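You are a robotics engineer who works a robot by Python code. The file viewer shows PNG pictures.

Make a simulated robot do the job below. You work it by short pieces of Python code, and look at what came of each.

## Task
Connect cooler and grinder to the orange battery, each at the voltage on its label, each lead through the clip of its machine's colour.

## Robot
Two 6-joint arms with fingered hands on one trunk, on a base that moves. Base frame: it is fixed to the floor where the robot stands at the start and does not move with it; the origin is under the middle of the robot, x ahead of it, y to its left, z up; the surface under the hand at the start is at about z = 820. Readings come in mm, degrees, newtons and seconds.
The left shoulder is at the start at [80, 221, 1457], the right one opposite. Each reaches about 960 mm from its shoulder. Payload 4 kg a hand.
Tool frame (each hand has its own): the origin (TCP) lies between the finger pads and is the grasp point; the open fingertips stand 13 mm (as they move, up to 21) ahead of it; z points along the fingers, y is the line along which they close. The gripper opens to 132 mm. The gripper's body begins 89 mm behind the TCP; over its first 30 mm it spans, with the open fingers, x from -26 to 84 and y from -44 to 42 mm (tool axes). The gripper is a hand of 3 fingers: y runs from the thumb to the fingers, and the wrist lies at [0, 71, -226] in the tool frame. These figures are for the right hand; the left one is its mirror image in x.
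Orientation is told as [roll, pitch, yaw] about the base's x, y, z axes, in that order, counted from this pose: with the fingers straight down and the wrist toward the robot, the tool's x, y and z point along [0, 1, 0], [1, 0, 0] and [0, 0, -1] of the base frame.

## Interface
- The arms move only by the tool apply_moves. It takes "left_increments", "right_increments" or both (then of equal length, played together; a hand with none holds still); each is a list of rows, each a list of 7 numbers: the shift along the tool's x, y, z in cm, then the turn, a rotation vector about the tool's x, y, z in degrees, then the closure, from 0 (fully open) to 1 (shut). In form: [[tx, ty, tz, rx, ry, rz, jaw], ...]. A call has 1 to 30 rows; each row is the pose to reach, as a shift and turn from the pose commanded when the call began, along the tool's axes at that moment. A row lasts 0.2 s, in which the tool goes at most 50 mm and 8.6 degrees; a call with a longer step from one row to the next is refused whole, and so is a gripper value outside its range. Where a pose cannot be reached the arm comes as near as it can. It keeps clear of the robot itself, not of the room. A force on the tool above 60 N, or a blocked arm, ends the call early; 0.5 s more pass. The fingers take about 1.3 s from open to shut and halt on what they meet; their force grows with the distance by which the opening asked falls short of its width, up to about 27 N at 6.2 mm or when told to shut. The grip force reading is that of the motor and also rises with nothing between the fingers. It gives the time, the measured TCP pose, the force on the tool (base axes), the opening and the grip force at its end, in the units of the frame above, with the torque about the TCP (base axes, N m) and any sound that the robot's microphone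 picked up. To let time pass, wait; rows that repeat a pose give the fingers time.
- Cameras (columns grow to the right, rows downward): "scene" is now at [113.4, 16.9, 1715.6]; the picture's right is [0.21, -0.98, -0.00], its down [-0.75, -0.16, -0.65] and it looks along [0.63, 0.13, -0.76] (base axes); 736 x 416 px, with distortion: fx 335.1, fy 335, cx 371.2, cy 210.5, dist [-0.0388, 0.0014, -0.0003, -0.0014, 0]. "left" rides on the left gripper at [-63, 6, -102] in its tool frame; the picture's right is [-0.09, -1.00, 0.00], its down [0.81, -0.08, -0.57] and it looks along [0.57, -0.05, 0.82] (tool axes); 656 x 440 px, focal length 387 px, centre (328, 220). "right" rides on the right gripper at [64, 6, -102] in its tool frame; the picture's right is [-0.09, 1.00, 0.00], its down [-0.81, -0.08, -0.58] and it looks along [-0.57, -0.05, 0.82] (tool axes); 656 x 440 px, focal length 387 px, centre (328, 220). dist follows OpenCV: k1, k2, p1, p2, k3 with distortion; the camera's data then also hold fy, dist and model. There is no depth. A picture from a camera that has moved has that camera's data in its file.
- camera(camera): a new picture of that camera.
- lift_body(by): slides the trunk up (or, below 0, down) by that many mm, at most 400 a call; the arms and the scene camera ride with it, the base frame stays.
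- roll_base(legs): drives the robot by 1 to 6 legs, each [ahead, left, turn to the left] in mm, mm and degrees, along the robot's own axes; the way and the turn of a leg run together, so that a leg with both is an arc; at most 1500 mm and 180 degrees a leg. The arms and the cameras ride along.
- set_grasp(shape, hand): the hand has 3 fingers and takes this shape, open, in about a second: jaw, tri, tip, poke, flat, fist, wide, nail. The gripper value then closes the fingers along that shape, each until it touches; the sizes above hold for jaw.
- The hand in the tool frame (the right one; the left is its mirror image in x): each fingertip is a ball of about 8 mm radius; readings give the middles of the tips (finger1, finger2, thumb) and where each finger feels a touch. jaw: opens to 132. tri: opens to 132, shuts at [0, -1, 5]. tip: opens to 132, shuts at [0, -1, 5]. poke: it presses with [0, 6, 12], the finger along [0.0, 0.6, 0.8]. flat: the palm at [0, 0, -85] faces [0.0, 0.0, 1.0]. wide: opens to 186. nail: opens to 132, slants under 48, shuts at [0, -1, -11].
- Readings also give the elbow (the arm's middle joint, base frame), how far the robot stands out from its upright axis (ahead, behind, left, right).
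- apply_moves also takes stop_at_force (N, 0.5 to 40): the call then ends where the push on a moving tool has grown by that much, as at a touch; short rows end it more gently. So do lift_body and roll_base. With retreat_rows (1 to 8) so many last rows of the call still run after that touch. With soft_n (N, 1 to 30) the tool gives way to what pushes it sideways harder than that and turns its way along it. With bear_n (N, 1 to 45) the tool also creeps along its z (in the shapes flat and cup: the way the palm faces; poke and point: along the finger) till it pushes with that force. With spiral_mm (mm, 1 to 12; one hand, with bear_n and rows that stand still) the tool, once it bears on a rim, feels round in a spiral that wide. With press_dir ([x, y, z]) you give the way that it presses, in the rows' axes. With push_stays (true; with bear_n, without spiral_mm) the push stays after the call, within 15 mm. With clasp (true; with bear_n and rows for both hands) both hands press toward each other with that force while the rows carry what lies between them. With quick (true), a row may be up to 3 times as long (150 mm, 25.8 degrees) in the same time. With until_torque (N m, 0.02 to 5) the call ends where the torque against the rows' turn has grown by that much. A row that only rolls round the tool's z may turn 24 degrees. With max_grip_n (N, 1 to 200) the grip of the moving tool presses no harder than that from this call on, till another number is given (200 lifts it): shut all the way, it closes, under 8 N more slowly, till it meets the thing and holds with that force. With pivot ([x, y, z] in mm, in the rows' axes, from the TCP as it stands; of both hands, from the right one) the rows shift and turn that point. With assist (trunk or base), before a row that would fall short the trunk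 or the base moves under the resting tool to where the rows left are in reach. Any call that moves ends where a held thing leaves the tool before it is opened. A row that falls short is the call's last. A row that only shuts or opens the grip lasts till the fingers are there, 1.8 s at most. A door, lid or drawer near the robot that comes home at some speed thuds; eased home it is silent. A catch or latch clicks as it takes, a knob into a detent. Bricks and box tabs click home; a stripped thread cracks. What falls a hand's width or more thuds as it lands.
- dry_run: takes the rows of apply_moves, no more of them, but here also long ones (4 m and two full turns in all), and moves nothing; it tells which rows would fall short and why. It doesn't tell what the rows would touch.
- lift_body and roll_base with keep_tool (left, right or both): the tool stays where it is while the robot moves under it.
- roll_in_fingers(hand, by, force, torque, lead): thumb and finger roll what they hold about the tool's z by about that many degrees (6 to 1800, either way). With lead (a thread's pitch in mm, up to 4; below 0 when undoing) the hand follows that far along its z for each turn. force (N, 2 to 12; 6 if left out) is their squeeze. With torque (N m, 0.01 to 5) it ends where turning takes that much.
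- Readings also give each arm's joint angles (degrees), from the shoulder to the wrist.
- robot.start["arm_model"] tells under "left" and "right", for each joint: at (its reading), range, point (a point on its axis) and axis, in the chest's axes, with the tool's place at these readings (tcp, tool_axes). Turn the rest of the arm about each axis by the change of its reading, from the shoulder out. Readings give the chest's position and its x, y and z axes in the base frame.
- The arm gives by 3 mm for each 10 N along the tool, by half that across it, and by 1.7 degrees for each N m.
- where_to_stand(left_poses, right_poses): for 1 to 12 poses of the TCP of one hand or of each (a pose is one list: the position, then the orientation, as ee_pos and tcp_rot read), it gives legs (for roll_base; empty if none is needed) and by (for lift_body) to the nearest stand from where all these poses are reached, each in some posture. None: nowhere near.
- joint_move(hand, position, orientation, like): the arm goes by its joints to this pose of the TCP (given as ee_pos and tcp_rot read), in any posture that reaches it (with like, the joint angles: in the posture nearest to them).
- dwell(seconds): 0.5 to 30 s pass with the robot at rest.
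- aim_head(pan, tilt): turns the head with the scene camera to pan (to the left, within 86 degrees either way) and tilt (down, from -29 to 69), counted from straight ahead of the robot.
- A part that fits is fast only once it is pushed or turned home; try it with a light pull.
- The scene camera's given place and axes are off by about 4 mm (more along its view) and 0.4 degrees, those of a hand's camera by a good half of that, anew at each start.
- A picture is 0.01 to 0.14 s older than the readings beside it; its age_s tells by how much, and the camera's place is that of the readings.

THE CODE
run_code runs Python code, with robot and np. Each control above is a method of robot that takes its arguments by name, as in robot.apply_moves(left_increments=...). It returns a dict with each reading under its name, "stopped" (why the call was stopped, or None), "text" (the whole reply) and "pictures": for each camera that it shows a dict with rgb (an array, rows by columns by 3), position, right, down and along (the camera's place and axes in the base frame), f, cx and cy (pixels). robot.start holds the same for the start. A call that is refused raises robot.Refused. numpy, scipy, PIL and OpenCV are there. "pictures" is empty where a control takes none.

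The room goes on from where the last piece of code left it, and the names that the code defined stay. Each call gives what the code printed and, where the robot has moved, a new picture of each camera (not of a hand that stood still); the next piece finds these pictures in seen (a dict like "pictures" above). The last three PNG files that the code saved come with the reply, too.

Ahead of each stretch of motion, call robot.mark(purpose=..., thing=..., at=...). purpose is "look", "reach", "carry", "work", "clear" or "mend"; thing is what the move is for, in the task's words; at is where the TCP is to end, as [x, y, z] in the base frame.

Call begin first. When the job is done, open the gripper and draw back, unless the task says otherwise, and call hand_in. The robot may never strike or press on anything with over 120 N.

Request:
begin()

```text
The code runs in /workdir/runs/start0.
t: 0.0
left_ee_pos: [728.0, 221.8, 987.9]
left_tcp_rot: [0.0, -28.6, 0.0]
left_ft_force: [-0.4, 0.1, -0.2]
left_moment: [0.0, 0.02, 0.03]
left_width: 131.8
left_grasp_force: 0.1
left_shape: jaw
left_fingertips: [[-12.6, 73.1, 5.6], [12.3, 74.9, 5.3], [-0.1, -74.9, 4.1]]
left_joint angles: [0.0, 37.0, 0.0, 66.3, 0.0, -114.5, 0.0]
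left_elbow: [334.6, 220.7, 1179.6]
right_ee_pos: [682.2, -103.8, 985.2]
right_tcp_rot: [0.0, 0.1, 0.0]
right_ft_force: [0.1, 0.2, 0.3]
right_moment: [-0.03, 0.01, -0.01]
right_width: 131.8
right_grasp_force: 0.0
right_shape: jaw
right_fingertips: [[12.1, 73.9, 4.3], [-12.3, 74.1, 4.7], [-0.2, -75.0, 4.3]]
right_joint angles: [-9.8, 65.3, 0.0, 10.4, 6.9, -115.0, 10.5]
right_elbow: [432.6, -162.5, 1332.6]
trunk travel left (down, up): [-710.0, 130.0]
robot x, y, heading: [-3.6, -2.8, -0.2]
stands out: [813.0, 290.0, 293.0, 303.0]
chest position: [4.8, 0.5, 1456.0]
chest axes: [[1.0, 0.0, -0.004], [0.0, 1.0, -0.0004], [0.004, 0.0004, 1.0]]
head pan, tilt: [12.0, 49.5]
at 0 s; pictures: scene, right, left
```

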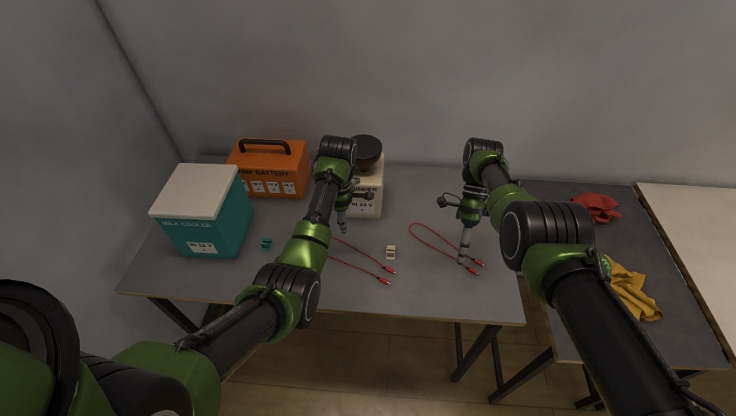

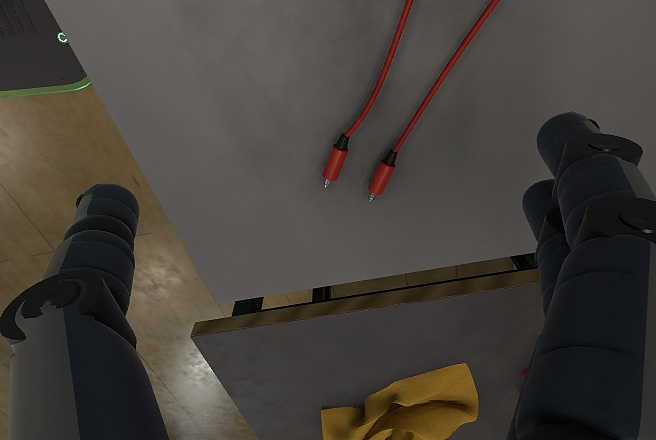

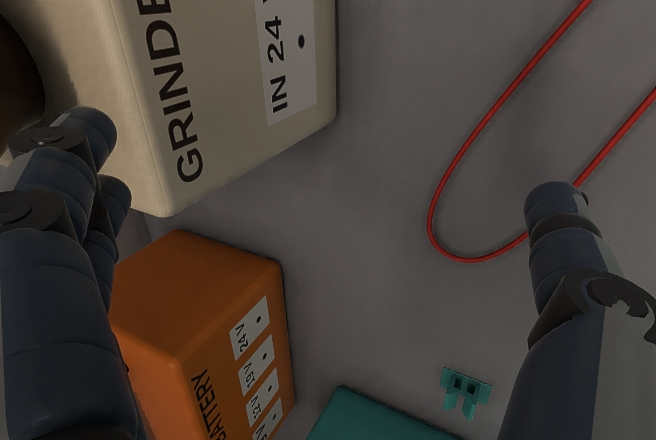

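```python
from PIL import Image
import cv2
S=robot.start
print(S.keys())
for k,v in S['pictures'].items():
    print(k,{a:(b if a!='rgb' else b.shape) for a,b in v.items()})
print(S['arm_model'])
def crop(p,box,s,name):
    im=Image.fromarray(p['rgb'] if isinstance(p,dict) else p).crop(box)
    im=im.resize((int(im.width*s),int(im.height*s)),Image.LANCZOS); im.save(name)
crop(S['pictures']['scene'],(130,120,330,290),6,'a.png')
crop(S['pictures']['scene'],(310,120,530,310),6,'b.png')
crop(S['pictures']['left'],(170,240,520,440),4,'c.png')
```

```text
dict_keys(['stopped', 'text', 't', 'left_ee_pos', 'left_tcp_rot', 'left_ft_force', 'left_moment', 'left_width', 'left_grasp_force', 'left_shape', 'left_fingertips', 'left_joint angles', 'left_elbow', 'right_ee_pos', 'right_tcp_rot', 'right_ft_force', 'right_moment', 'right_width', 'right_grasp_force', 'right_shape', 'right_fingertips', 'right_joint angles', 'right_elbow', 'trunk travel left (down, up)', 'robot x, y, heading', 'stands out', 'chest position', 'chest axes', 'head pan, tilt', 'pictures', 'arm_model'])
scene {'position': array([ 113.4,   16.9, 1715.6]), 'right': array([ 2.076e-01, -9.782e-01, -5.000e-04]), 'down': array([-0.7468, -0.1582, -0.646 ]), 'along': array([ 0.6318,  0.1344, -0.7634]), 'f': 335.1, 'cx': 371.2, 'cy': 210.5, 'fy': 335.0, 'dist': array([-0.0388,  0.0014, -0.0003, -0.0014,  0.    ]), 'model': 'radial', 'age_s': 0.014, 'rgb': (416, 736, 3)}
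right {'position': array([ 689.1,  -41.1, 1086.9]), 'right': array([ 0.9958, -0.0915, -0.002 ]), 'down': array([-0.0736, -0.814 ,  0.5761]), 'along': array([-0.0543, -0.5736, -0.8173]), 'f': 386.7, 'cx': 328.0, 'cy': 220.0, 'age_s': 0.036, 'rgb': (440, 656, 3)}
left {'position': array([ 683.1,  158. , 1080.3]), 'right': array([-0.8746, -0.0922, -0.476 ]), 'down': array([-0.3406,  0.8155,  0.4679]), 'along': array([ 0.345 ,  0.5714, -0.7447]), 'f': 386.7, 'cx': 328.0, 'cy': 220.0, 'age_s': 0.014, 'rgb': (440, 656, 3)}
{'left': {'at': [0.0, 37.01, 0.0, 66.28, 0.0, -114.46, 0.0], 'range': [[-107.0, 107.0], [-66.0, 124.0], [0.0, 0.0], [2.0, 147.0], [-164.0, 164.0], [-115.0, 115.0], [-172.0, 172.0]], 'point': [[73.8, 220.3, 104.1], [74.2, 220.3, 0.5], [142.3, 220.3, -89.0], [331.3, 220.4, -275.1], [446.6, 220.4, -286.4], [672.7, 220.4, -232.0], [659.4, 220.4, -300.8]], 'axis': [[-0.004, -0.0004, 1.0], [0.0, -1.0, -0.0004], [0.0, 0.0, 0.0], [0.0, -1.0, -0.0004], [-0.9723, 0.0001, -0.2337], [0.0, -1.0, -0.0004], [0.1899, -0.0004, 0.9818]], 'slides': [False, False, False, False, False, False, False], 'tcp': [720.5, 220.5, -463.6], 'tool_axes': [[0.0, 1.0, 0.0004], [0.8742, -0.0002, 0.4856], [0.4856, 0.0004, -0.8742]]}, 'right': {'at': [-9.82, 65.32, 0.0, 10.37, 6.92, -114.99, 10.51], 'range': [[-107.0, 107.0], [-66.0, 124.0], [0.0, 0.0], [2.0, 147.0], [-164.0, 164.0], [-115.0, 115.0], [-172.0, 172.0]], 'point': [[73.8, -221.4, 104.0], [74.2, -221.3, 0.4], [175.1, -203.9, -46.2], [426.0, -160.5, -120.3], [521.5, -143.9, -183.7], [743.8, -105.5, -240.3], [699.2, -105.5, -294.2]], 'axis': [[0.004, 0.0004, -1.0], [0.1706, -0.9853, 0.0003], [0.0, 0.0, 0.0], [0.1706, -0.9853, 0.0003], [0.9558, 0.1654, -0.2432], [0.1405, -0.9832, -0.1166], [-0.638, 0.0001, -0.77]], 'slides': [False, False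, False, False, False, False, False], 'tcp': [674.5, -105.4, -466.3], 'tool_axes': [[-0.0001, 1.0, 0.0003], [1.0, 0.0001, 0.0062], [0.0062, 0.0003, -1.0]]}}
at 0 s; pictures: a.png, b.png, c.png
```

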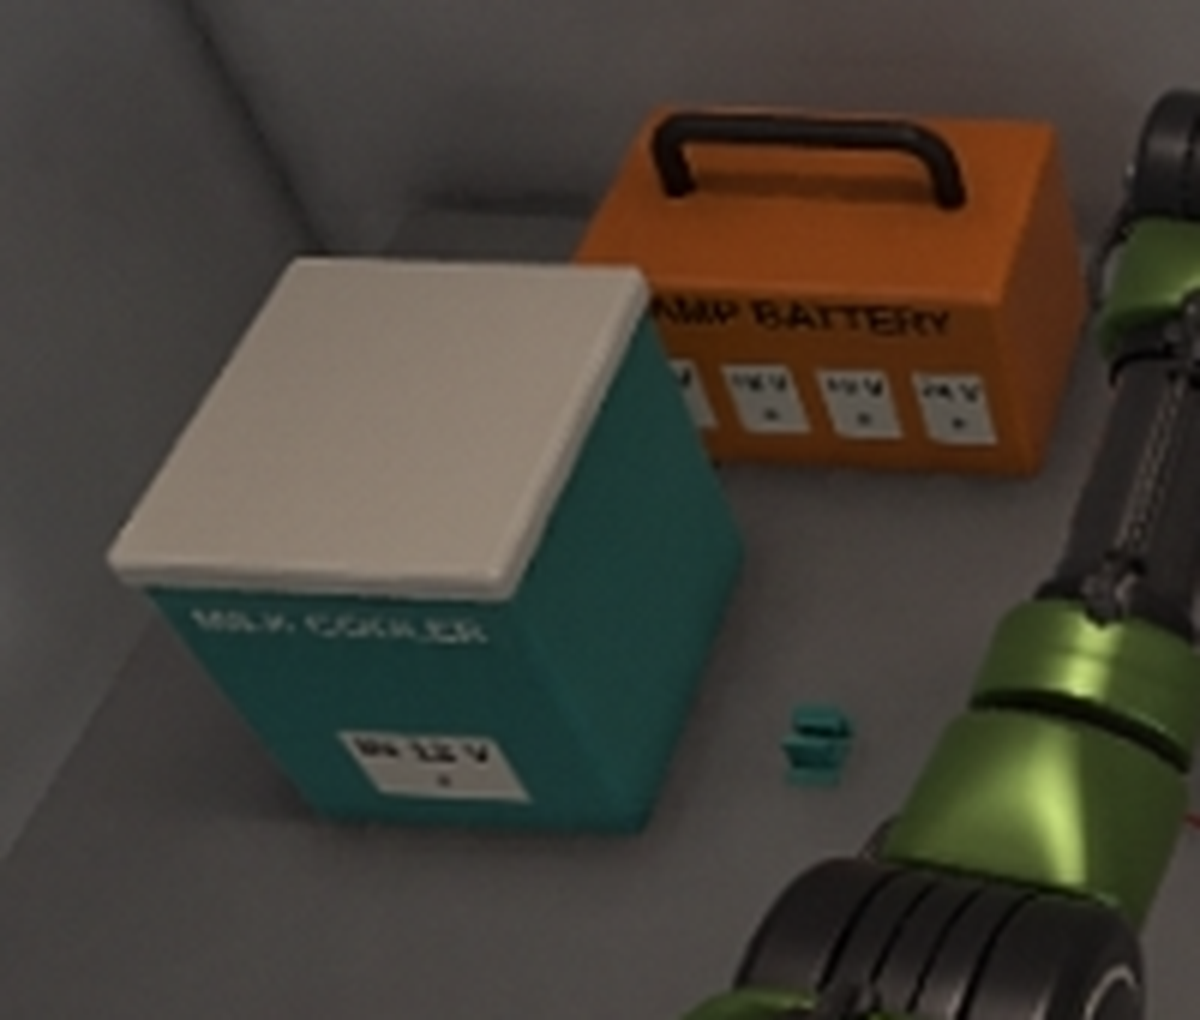

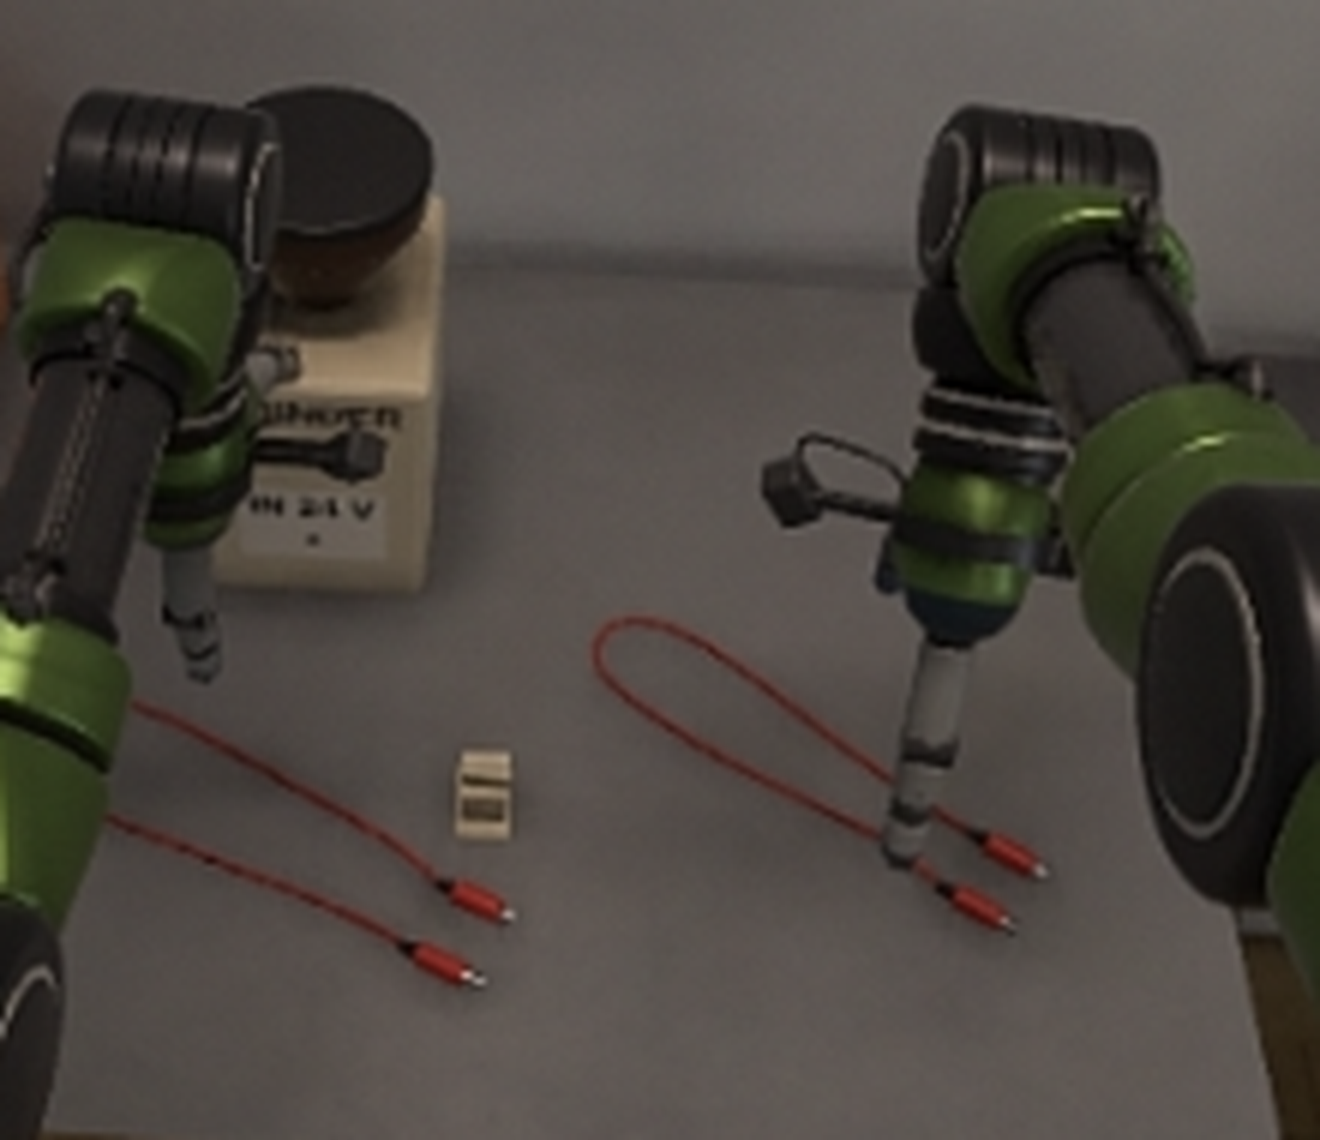

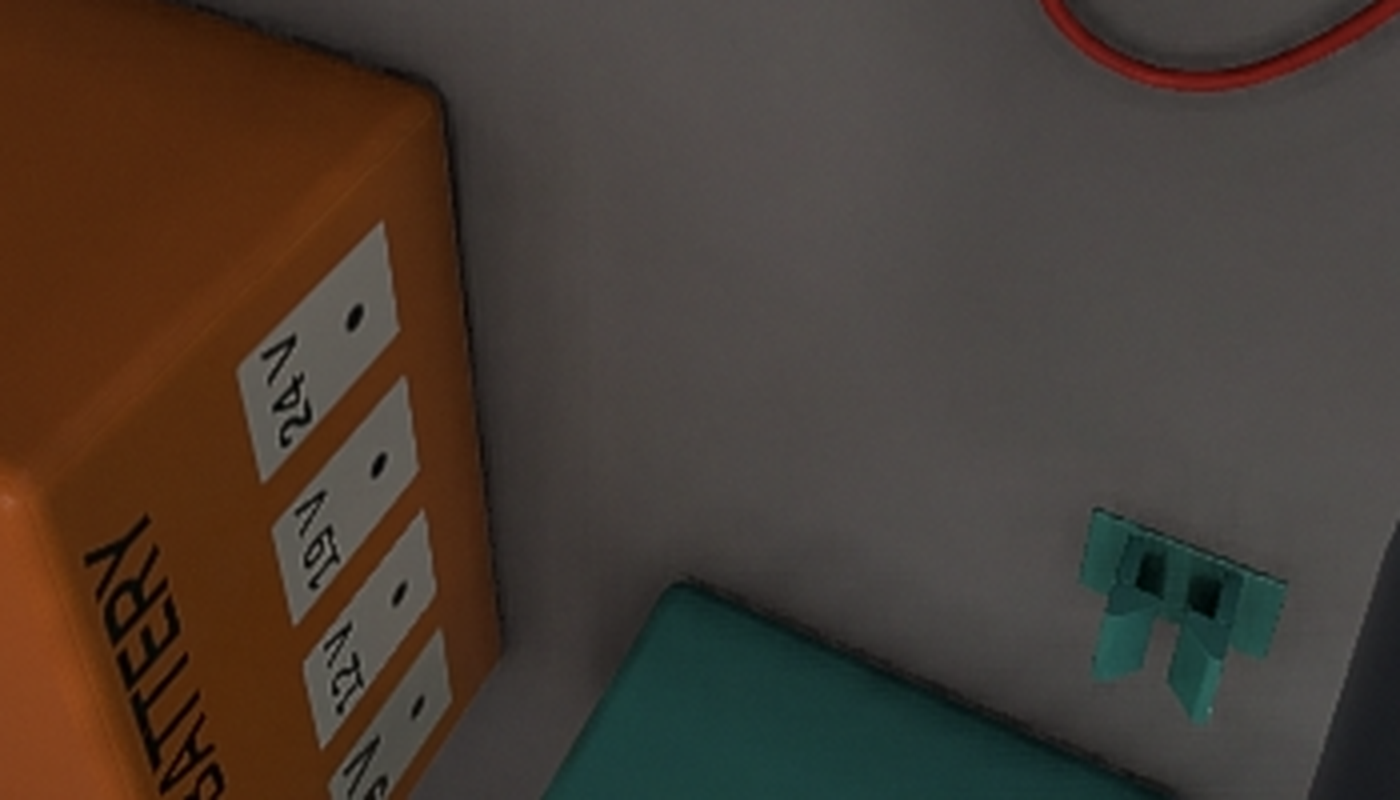

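```python
from scipy.spatial.transform import Rotation as Rot
np.set_printoptions(precision=1,suppress=True)
def ray(p,u,v):
    if 'dist' in p:
        K=np.array([[p['f'],0,p['cx']],[0,p.get('fy',p['f']),p['cy']],[0,0,1]])
        x,y=cv2.undistortPoints(np.array([[[u,v]]],float),K,np.array(p['dist']))[0,0]
    else: x,y=(u-p['cx'])/p['f'],(v-p['cy'])/p['f']
    d=x*np.array(p['right'])+y*np.array(p['down'])+np.array(p['along'])
    return np.array(p['position'],float),d/np.linalg.norm(d)
def onz(p,u,v,z=820):
    o,d=ray(p,u,v); return o+d*(z-o[2])/d[2]
def onplane(p,u,v,P,n):
    o,d=ray(p,u,v); return o+d*np.dot(np.array(P)-o,n)/np.dot(d,n)
def proj(p,P):
    q=np.array(P,float)-p['position']; x,y,z=q@p['right'],q@p['down'],q@p['along']
    x/=z;y/=z
    if 'dist' in p:
        k1,k2,p1,p2,k3=p['dist']; r2=x*x+y*y; k=1+k1*r2+k2*r2*r2
        x,y=x*k+2*p1*x*y+p2*(r2+2*x*x),y*k+p1*(r2+2*y*y)+2*p2*x*y
    return np.array([p['cx']+p['f']*x,p['cy']+p.get('fy',p['f'])*y])
def tri(*obs):
    A=np.zeros((3,3));b=np.zeros(3);rs=[]
    for p,u,v in obs:
        o,d=ray(p,u,v);M=np.eye(3)-np.outer(d,d);A+=M;b+=M@o;rs.append((o,M))
    X=np.linalg.solve(A,b)
    return X,[round(float(np.linalg.norm(M@(X-o))),1) for o,M in rs]
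def avg(cam,n=8):
    ims=[]
    for i in range(n):
        p=robot.camera(camera=cam)['pictures'][cam]; ims.append(p['rgb'].astype(float))
    p=dict(p); p['rgb']=np.clip(np.mean(ims,0)+.5,0,255).astype(np.uint8); return p
from PIL import ImageDraw
def zoom(p,box,s,name,gain=1.0,step=10,marks=[]):
    a=np.clip(255*(p['rgb']/255.)**(1/gain),0,255).astype(np.uint8)
    im=Image.fromarray(a).crop(box)
    im=im.resize((int(im.width*s),int(im.height*s)),Image.BICUBIC)
    d=ImageDraw.Draw(im)
    for u in range((box[0]//step+1)*step,box[2],step):
        x=(u-box[0]+.5)*s; d.line([(x,0),(x,8)],fill=(255,255,0)); d.text((x+2,8),str(u),fill=(255,255,0))
    for v in range((box[1]//step+1)*step,box[3],step):
        y=(v-box[1]+.5)*s; d.line([(0,y),(8,y)],fill=(255,255,0)); d.text((10,y-5),str(v),fill=(255,255,0))
    for m in marks:
        x,y=(m[0]-box[0]+.5)*s,(m[1]-box[1]+.5)*s
        d.line([(x-6,y),(x+6,y)],fill=(0,255,255)); d.line([(x,y-6),(x,y+6)],fill=(0,255,255))
    im.save(name)
sc0=avg('scene');l0=avg('left');r0=avg('right')
zoom(sc0,(140,130,320,270),8,'a.png',1.4)
zoom(sc0,(320,170,500,300),8,'b.png',1.4)
zoom(l0,(0,0,656,440),2,'c.png',1.4,step=20)
for n,(u,v) in dict(tealclip=(266,245),creamclip=(390.5,254),coolerFL=(183,256),coolerFR=(237,258.5),coolerBR=(254,212),batFR=(303,199),grFR=(380.5,218),p1=(390,270),p2=(384,281),p3=(479,262),p4=(473,271),tabFL=(115,291),tabFR=(525,322),tabBL=(197,154),loop=(409,228)).items():
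    print(n,onz(sc0,u,v))
```

```text
tealclip [641.3 476.6 820. ]
creamclip [691.2  77.6 820. ]
coolerFL [545.7 719.1 820. ]
coolerFR [574.1 545.5 820. ]
coolerBR [762.8 574.4 820. ]
batFR [856.8 426.7 820. ]
grFR [828.2 136.3 820. ]
p1 [634.   69.1 820. ]
p2 [593.5  80.1 820. ]
p3 [ 718.6 -197.6  820. ]
p4 [ 682.3 -179.8  820. ]
tabFL [390.8 852.5 820. ]
tabFR [ 547.9 -325.1  820. ]
tabBL [1004.8  942.   820. ]
loop [805.6  34.5 820. ]
at 0 s; pictures: a.png, b.png, c.png
```

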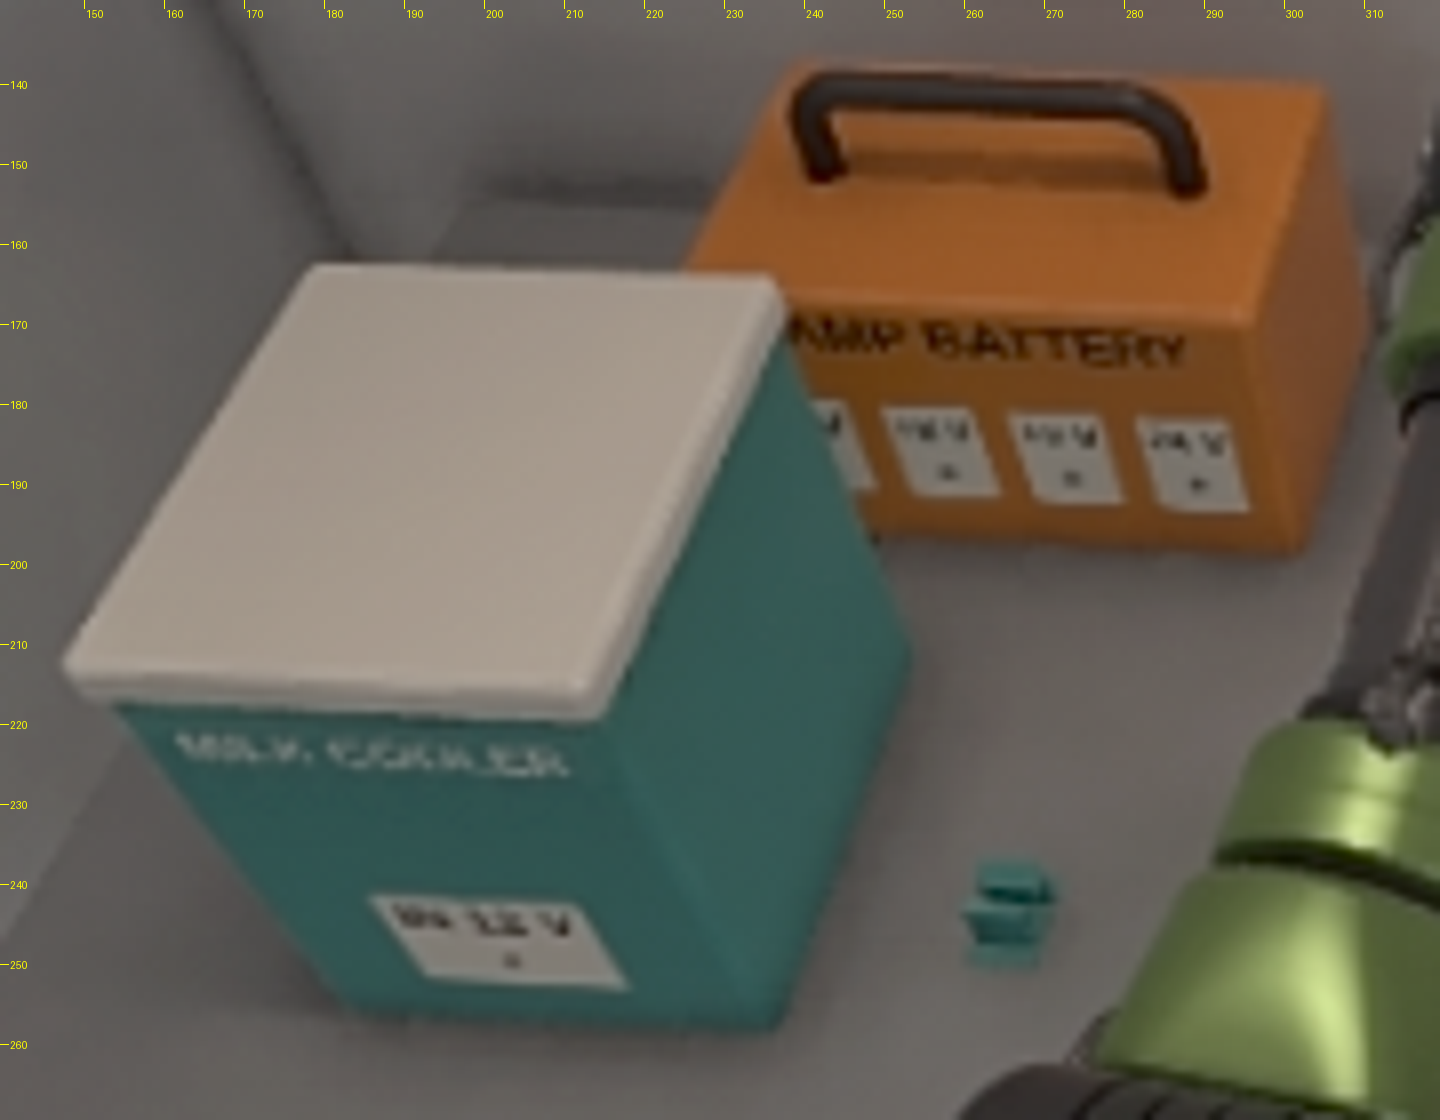

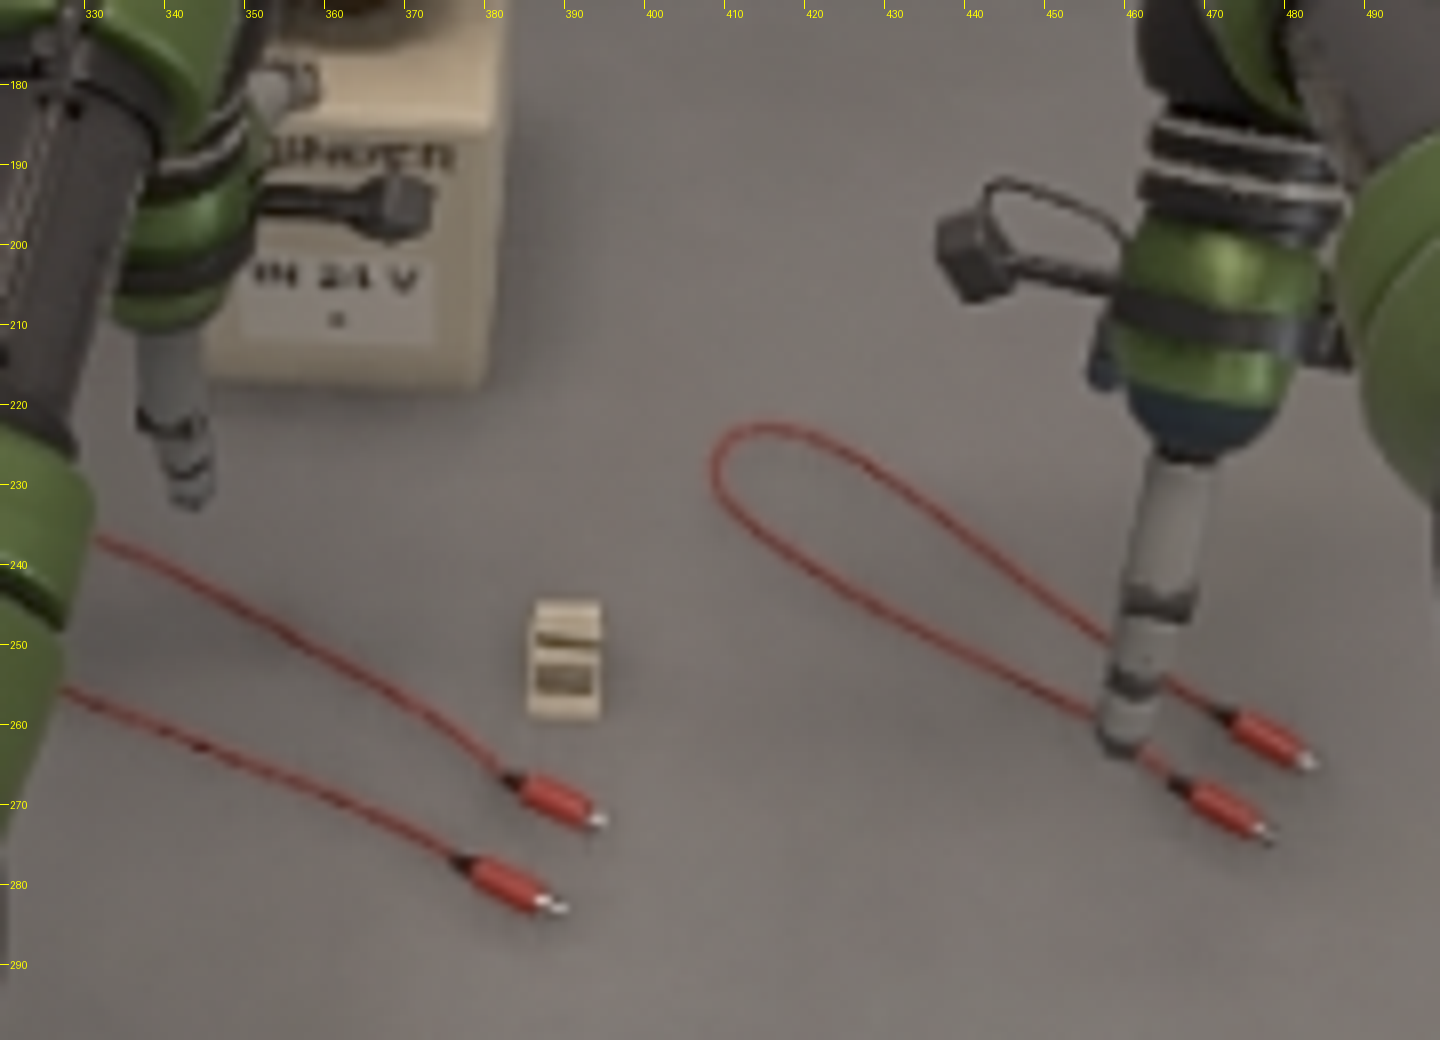

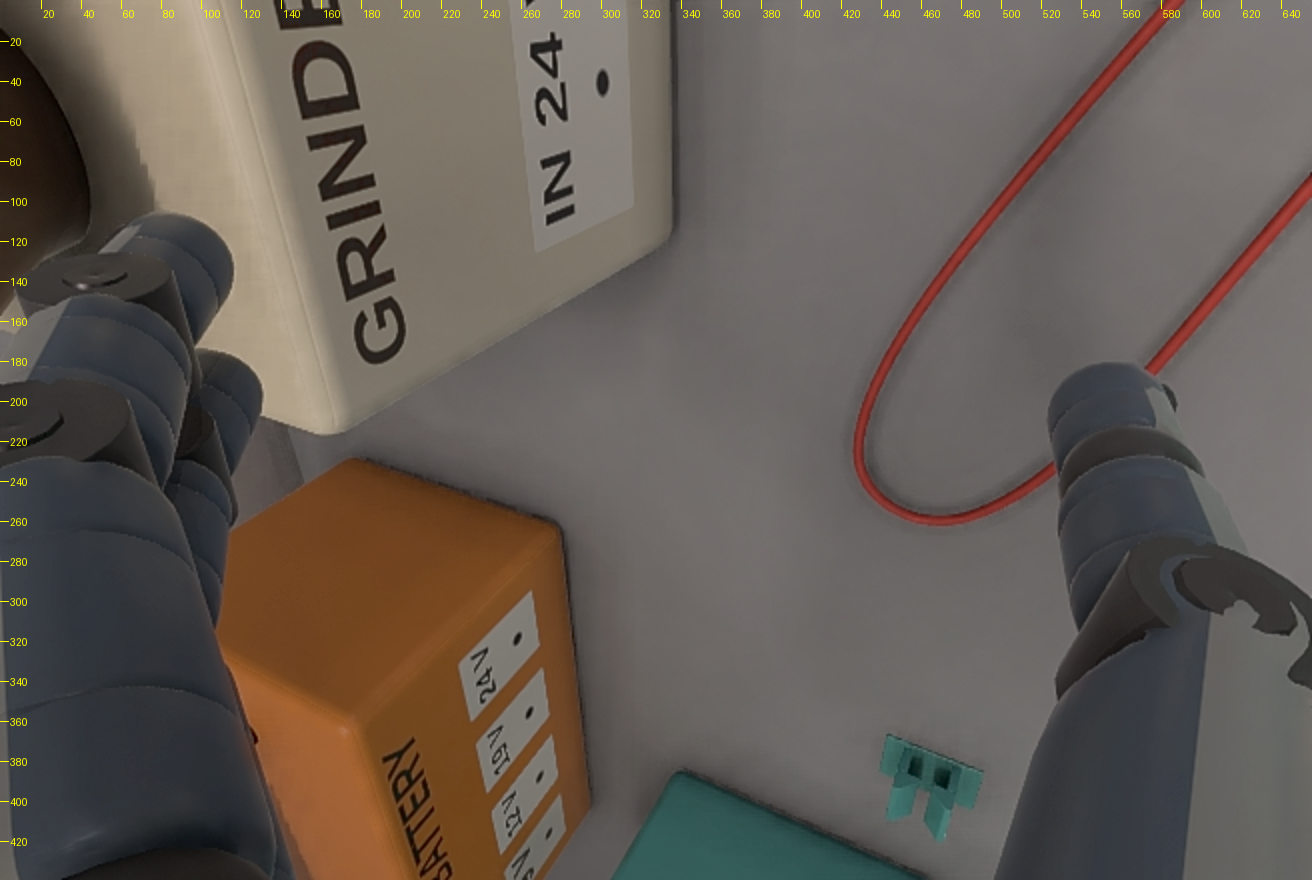

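```python
def dark(p,u,v,r=4):
    g=p['rgb'].astype(float).mean(2); u0,v0=int(round(u)),int(round(v))
    w=g[v0-r:v0+r+1,u0-r:u0+r+1]; b=np.median(np.r_[w[0],w[-1],w[:,0],w[:,-1]])
    m=np.clip(b-w-0.3*(b-w.min()),0,None); yy,xx=np.mgrid[-r:r+1,-r:r+1]
    return u0+(m*xx).sum()/m.sum(),v0+(m*yy).sum()/m.sum()
for n,a,b in [('gr',(361.3,209.3),(300.5,41)),('24',(289.3,190),(258.3,318.5)),('19',(273.5,189.2),(264.3,355.3)),('12',(258,188.4),(269.3,388))]:
    A=dark(sc0,*a,2);B=dark(l0,*b,7 if n=='gr' else 4)
    print(n,np.array(A),np.array(B),tri((sc0,*A),(l0,*B)))
print('batFR',tri((sc0,302.5,198.8),(l0,279,262)))
print('batFRtop',tri((sc0,295.5,169.5),(l0,172,364)))
print('coolBR',tri((sc0,253.5,211.5),(l0,340,385)))
for uv in [(279,262),(295,400),(175,228),(336,116),(337,10),(340,385),(460,438),(443,366),(491,385),(439,386),(487,404)]: print(uv,onz(l0,*uv))
for uv in [(428,225),(470,260),(526,234),(585,0),(655,89),(575,184),(470,136)]: print('cord',uv,onz(l0,*uv,822))
zoom(r0,(300,110,420,220),10,'a.png',1.4)
zoom(l0,(425,350,505,430),14,'b.png',1.6)
zoom(sc0,(375,235,405,265),30,'c.png',1.2,step=2)
```

```text
gr [361.6 209.5] [300.8  41. ] (array([808.4, 199.8, 873.5]), [2.8, 2.8])
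24 [289.3 190.1] [258.3 318.9] (array([842. , 462.8, 873.9]), [0.1, 0.1])
19 [273.5 189.4] [264.2 355.9] (array([835.6, 519.1, 872.5]), [0.5, 0.5])
12 [258.  188.7] [269.4 388.1] (array([828.5, 574.5, 871.8]), [0.8, 0.8])
batFR (array([849.3, 424.4, 829.3]), [0.3, 0.3])
batFRtop (array([851.1, 426.1, 969.2]), [0.2, 0.2])
coolBR (array([761. , 573.9, 825.8]), [0.6, 0.6])
(279, 262) [855.2 433.9 820. ]
(295, 400) [822.9 671.3 820. ]
(175, 228) [1008.8  455.5  820. ]
(336, 116) [806.8 261.5 820. ]
(337, 10) [814.5 190.6 820. ]
(340, 385) [763.3 584.1 820. ]
(460, 438) [624.2 562.4 820. ]
(443, 366) [667.1 470.5 820. ]
(491, 385) [624.1 465.4 820. ]
(439, 386) [663.1 500.4 820. ]
(487, 404) [619.  492.2 820. ]
cord (428, 225) [717.4 325.3 822. ]
cord (470, 260) [679.7 342.4 822. ]
cord (526, 234) [652.5 305.2 822. ]
cord (585, 0) [674.8 167.  822. ]
cord (655, 89) [627.9 201.  822. ]
cord (575, 184) [640.1 261.2 822. ]
cord (470, 136) [707.8 249.2 822. ]
at 0 s; pictures: a.png, b.png, c.png
```

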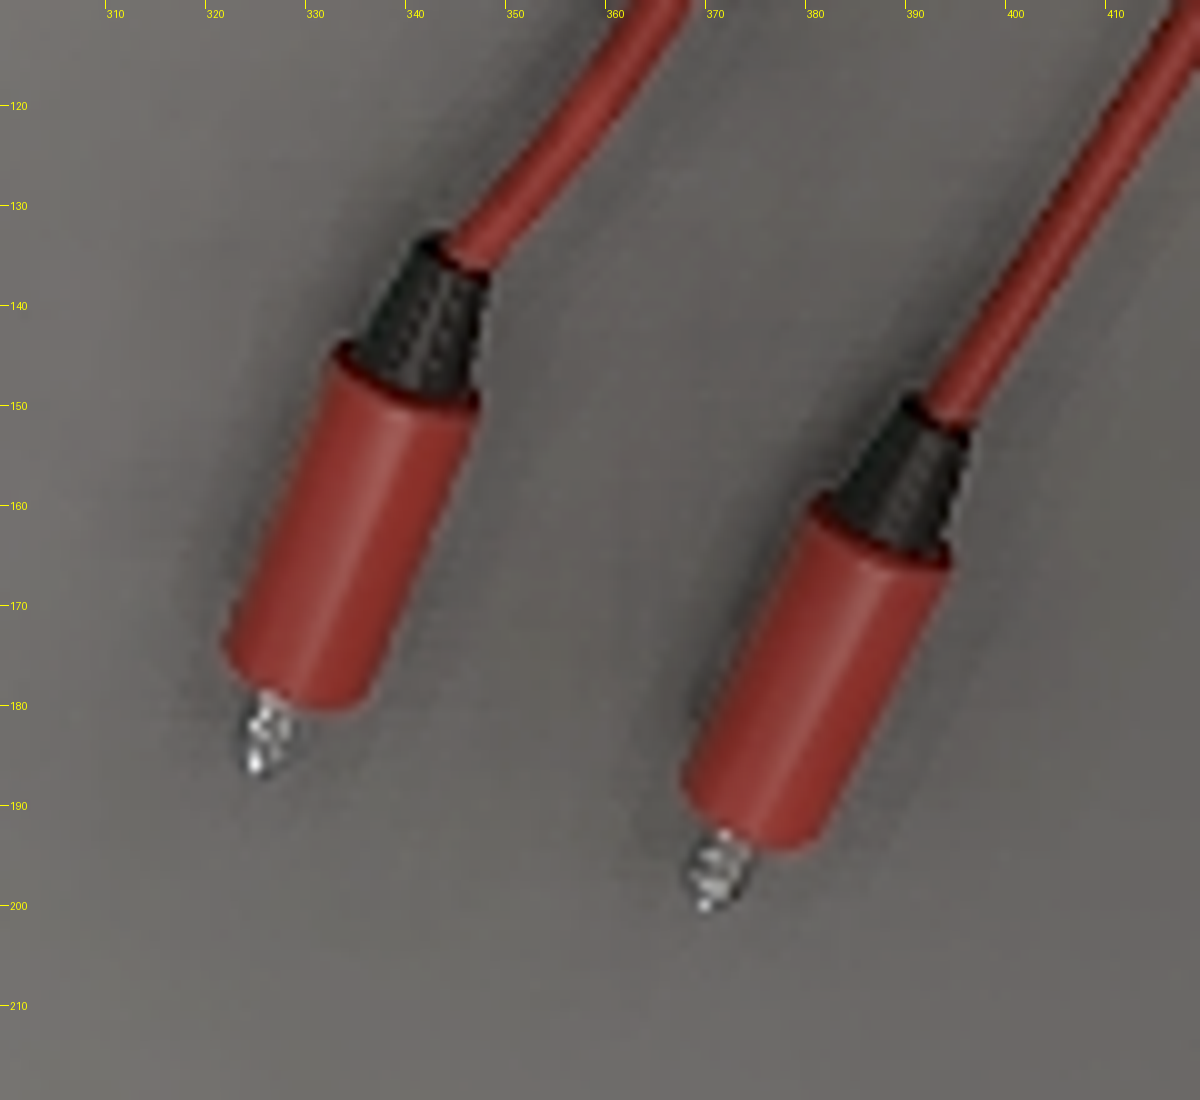

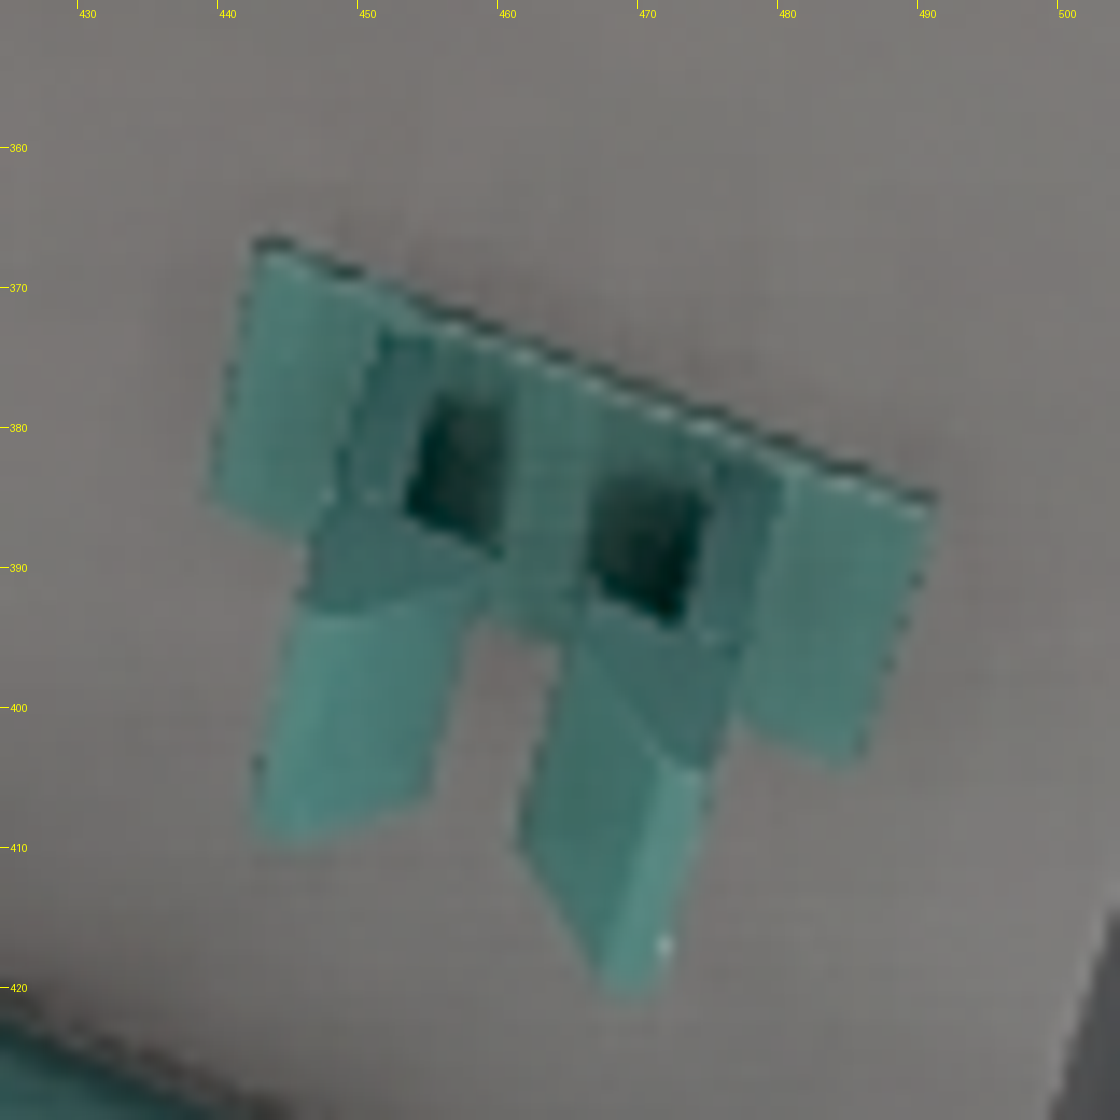

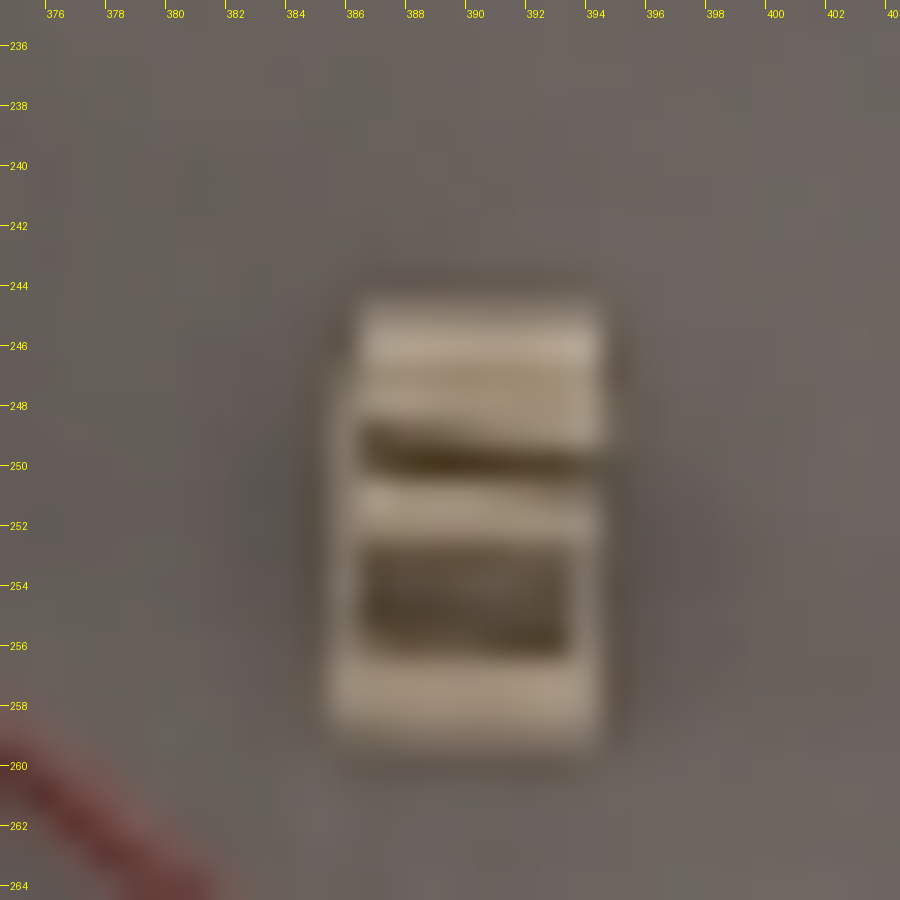

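```python
print('rear A',tri((sc0,465.7,267),(r0,345,134.5)))
print('tip A',tri((sc0,478.5,274.3),(r0,325,187)))
print('rear B',tri((sc0,471,258.2),(r0,393.5,150.5)))
print('tip B',tri((sc0,484,265.2),(r0,370,201)))
for z in (826,830):
  for nm,pts in dict(A=[(345,134.5),(340.5,147),(328.8,177),(325,187),(333,144.5),(347.5,150)],B=[(393.5,150.5),(387.5,162.5),(374.5,191),(370,201),(380.5,159.5),(394.5,166)]).items():
    P=np.array([onz(r0,*q,z) for q in pts]); print(nm,z,P[:4].tolist(),np.linalg.norm(np.diff(P,axis=0),axis=1))
def trace(p,pts,z): return np.array([onz(p,*q,z) for q in pts])
def L(P): return np.linalg.norm(np.diff(P,axis=0),axis=1).sum()
def z2s(x,y): return (320+x/8-.5,170+y/8-.5)
R=[z2s(*q) for q in [(1168,780),(1140,748),(1095,718),(1000,672),(900,618),(800,560),(740,518),(718,490),(714,465),(730,438),(770,427),(820,440),(880,472),(1000,558),(1110,642),(1165,683),(1212,710)]]
cordR=trace(sc0,R,825); print(cordR,L(cordR))
a=trace(sc0,[z2s(*q) for q in [(502,775),(470,742),(420,707),(300,640),(200,585),(95,540)]],825)
b=trace(l0,[(585,0),(520,77),(470,136),(440,182),(428,225),(436,247),(452,257),(470,260),(500,251),(526,234),(575,184),(655,89)],825)
c=trace(sc0,[z2s(*q) for q in [(62,690),(200,745),(330,800),(400,832),(450,858)]],825)
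print(a,b,c,sep='\n')
# cooler
for z in (1000,1010,1020,1030):
    print(z,[onz(sc0,*q,z) for q in [(147.3,212),(212.5,215),(235.8,163.8),(178.3,162.2)]])
print([onz(sc0,*q,823) for q in [(182.5,255.8),(236.3,258.2),(253.5,211.5)]])
print('cooler socket',dark(sc0,203,249,2),onz(sc0,*dark(sc0,203,249,2),873))
print('gr',[onz(sc0,*q,823) for q in [(379.5,218),(345,217)]],tri((sc0,347,185),(l0,162,215)))
```

```text
rear A (array([ 691.3, -155.6,  819.4]), [1.9, 1.9])
tip A (array([ 672.3, -195.4,  822.3]), [0.5, 0.5])
rear B (array([ 726.9, -171.4,  819.3]), [1.6, 1.6])
tip B (array([ 707.4, -211.6,  822.9]), [0.8, 0.8])
A 826 [[690.687928780185, -150.9112534757306, 826.0], [686.7851649599737, -160.23467390254515, 826.0], [676.0586900838882, -184.1580724040378, 826.0], [672.3145055467128, -192.68877355764744, 826.0]] [10.1 26.2  9.3 36.1 11.5]
B 826 [[725.2389268442248, -166.51205432229412, 826.0], [720.8329536643932, -175.88448692287486, 826.0], [710.6094987165533, -199.7955392373516, 826.0], [706.827450590729, -208.75963178222472, 826.0]] [10.4 26.   9.7 36.9 12.2]
A 830 [[690.6635833791855, -149.22767733965196, 830.0], [686.8206549567544, -158.40815532987295, 830.0], [676.2586335092024, -181.96477117898547, 830.0], [672.5718531044481, -190.36468350693613, 830.0]] [10.  25.8  9.2 35.5 11.3]
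B 830 [[724.6848612735967, -164.5892938114119, 830.0], [720.3464384683122, -173.8180325430684, 830.0], [710.2797248765141, -197.36249149128255, 830.0], [706.5556613904112, -206.18915065102922, 830.0]] [10.2 25.6  9.6 36.3 12. ]
[[ 688.6 -155.8  825. ]
 [ 700.8 -144.6  825. ]
 [ 711.  -126.9  825. ]
 [ 724.7  -89.   825. ]
 [ 742.2  -48.   825. ]
 [ 762.2   -5.5  825. ]
 [ 778.2   21.2  825. ]
 [ 790.6   32.   825. ]
 [ 803.1   35.4  825. ]
 [ 818.7   30.8  825. ]
 [ 828.1   15.   825. ]
 [ 825.5   -6.5  825. ]
 [ 813.8  -32.9  825. ]
 [ 780.   -85.2  825. ]
 [ 747.9 -131.   825. ]
 [ 732.8 -153.2  825. ]
 [ 724.  -171.7  825. ]] 480.0007410362724
[[638.7  94.2 825. ]
 [650.5 109.  825. ]
 [662.  131.1 825. ]
 [682.6 184.1 825. ]
 [700.  229.7 825. ]
 [712.6 277.3 825. ]]
[[674.9 166.9 825. ]
 [691.2 207.6 825. ]
 [707.6 248.1 825. ]
 [717.5 285.7 825. ]
 [717.  323.3 825. ]
 [706.4 340.1 825. ]
 [692.7 343.6 825. ]
 [679.8 340.3 825. ]
 [663.3 323.5 825. ]
 [652.8 303.5 825. ]
 [640.6 260.  825. ]
 [628.5 200.5 825. ]]
[[640.6 269.6 825. ]
 [627.7 210.4 825. ]
 [614.5 156.  825. ]
 [606.6 127.1 825. ]
 [599.7 106.5 825. ]]
1000 [array([ 568.8,  761.4, 1000. ]), array([ 597.9,  571.9, 1000. ]), array([ 807.2,  606.2, 1000. ]), array([ 776.5,  794.6, 1000. ])]
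1010 [array([ 562.4,  751. , 1010. ]), array([ 591.1,  564.1, 1010. ]), array([ 797.5,  598. , 1010. ]), array([ 767.3,  783.7, 1010. ])]
1020 [array([ 556.1,  740.6, 1020. ]), array([ 584.4,  556.4, 1020. ]), array([ 787.8,  589.7, 1020. ]), array([ 758. ,  772.9, 1020. ])]
1030 [array([ 549.7,  730.2, 1030. ]), array([ 577.6,  548.6, 1030. ]), array([ 778.1,  581.5, 1030. ]), array([ 748.7,  762. , 1030. ])]
[array([544.6, 718.7, 823. ]), array([573.1, 546.4, 823. ]), array([762.4, 575.2, 823. ])]
cooler socket (np.float64(203.52756573367262), np.float64(249.64631043256998)) [554.  628.5 873. ]
gr [array([825.1, 139.2, 823. ]), array([804.9, 256. , 823. ])] (array([ 772. ,  230.1, 1015.1]), [1.6, 1.6])
at 0 s; pictures: none, as the robot has not moved
```

```python
zoom(sc0,(90,110,400,340),5,'a.png',1.5,step=20)
zoom(sc0,(400,130,736,400),4.5,'b.png',1.5,step=20)
# top-down map
def topdown(p,x0,x1,y0,y1,z,res=1.0):
    xs=np.arange(x1,x0,-res); ys=np.arange(y1,y0,-res)
    Y,X=np.meshgrid(ys,xs); P=np.stack([X,Y,np.full_like(X,z)],-1)
    q=P-p['position']; x,y,zz=q@p['right'],q@p['down'],q@p['along']; x=x/zz;y=y/zz
    if 'dist' in p:
        k1,k2,p1,p2,k3=p['dist']; r2=x*x+y*y; k=1+k1*r2+k2*r2*r2
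        x,y=x*k+2*p1*x*y+p2*(r2+2*x*x),y*k+p1*(r2+2*y*y)+2*p2*x*y
    u=(p['cx']+p['f']*x).astype(np.float32); v=(p['cy']+p.get('fy',p['f'])*y).astype(np.float32)
    u[zz<=0]=-10
    return cv2.remap(p['rgb'],u,v,cv2.INTER_CUBIC)
def savemap(im,x1,y1,res,name,step=50,gain=1.4):
    im=Image.fromarray(np.clip(255*(im/255.)**(1/gain),0,255).astype(np.uint8)); d=ImageDraw.Draw(im)
    for k in range(-40,40):
        r=(x1-k*step)/res; c=(y1-k*step)/res
        if 0<=r<im.height: d.line([(0,r),(10,r)],fill=(255,255,0)); d.text((12,r-5),str(k*step),fill=(255,255,0))
        if 0<=c<im.width: d.line([(c,0),(c,10)],fill=(255,255,0)); d.text((c+2,10),str(k*step),fill=(255,255,0))
    im.save(name)
savemap(topdown(sc0,350.,1150.,-400.,1000.,823.),1150,1000,1,'c.png')
```

```text
at 0 s; pictures: a.png, b.png, c.png
```

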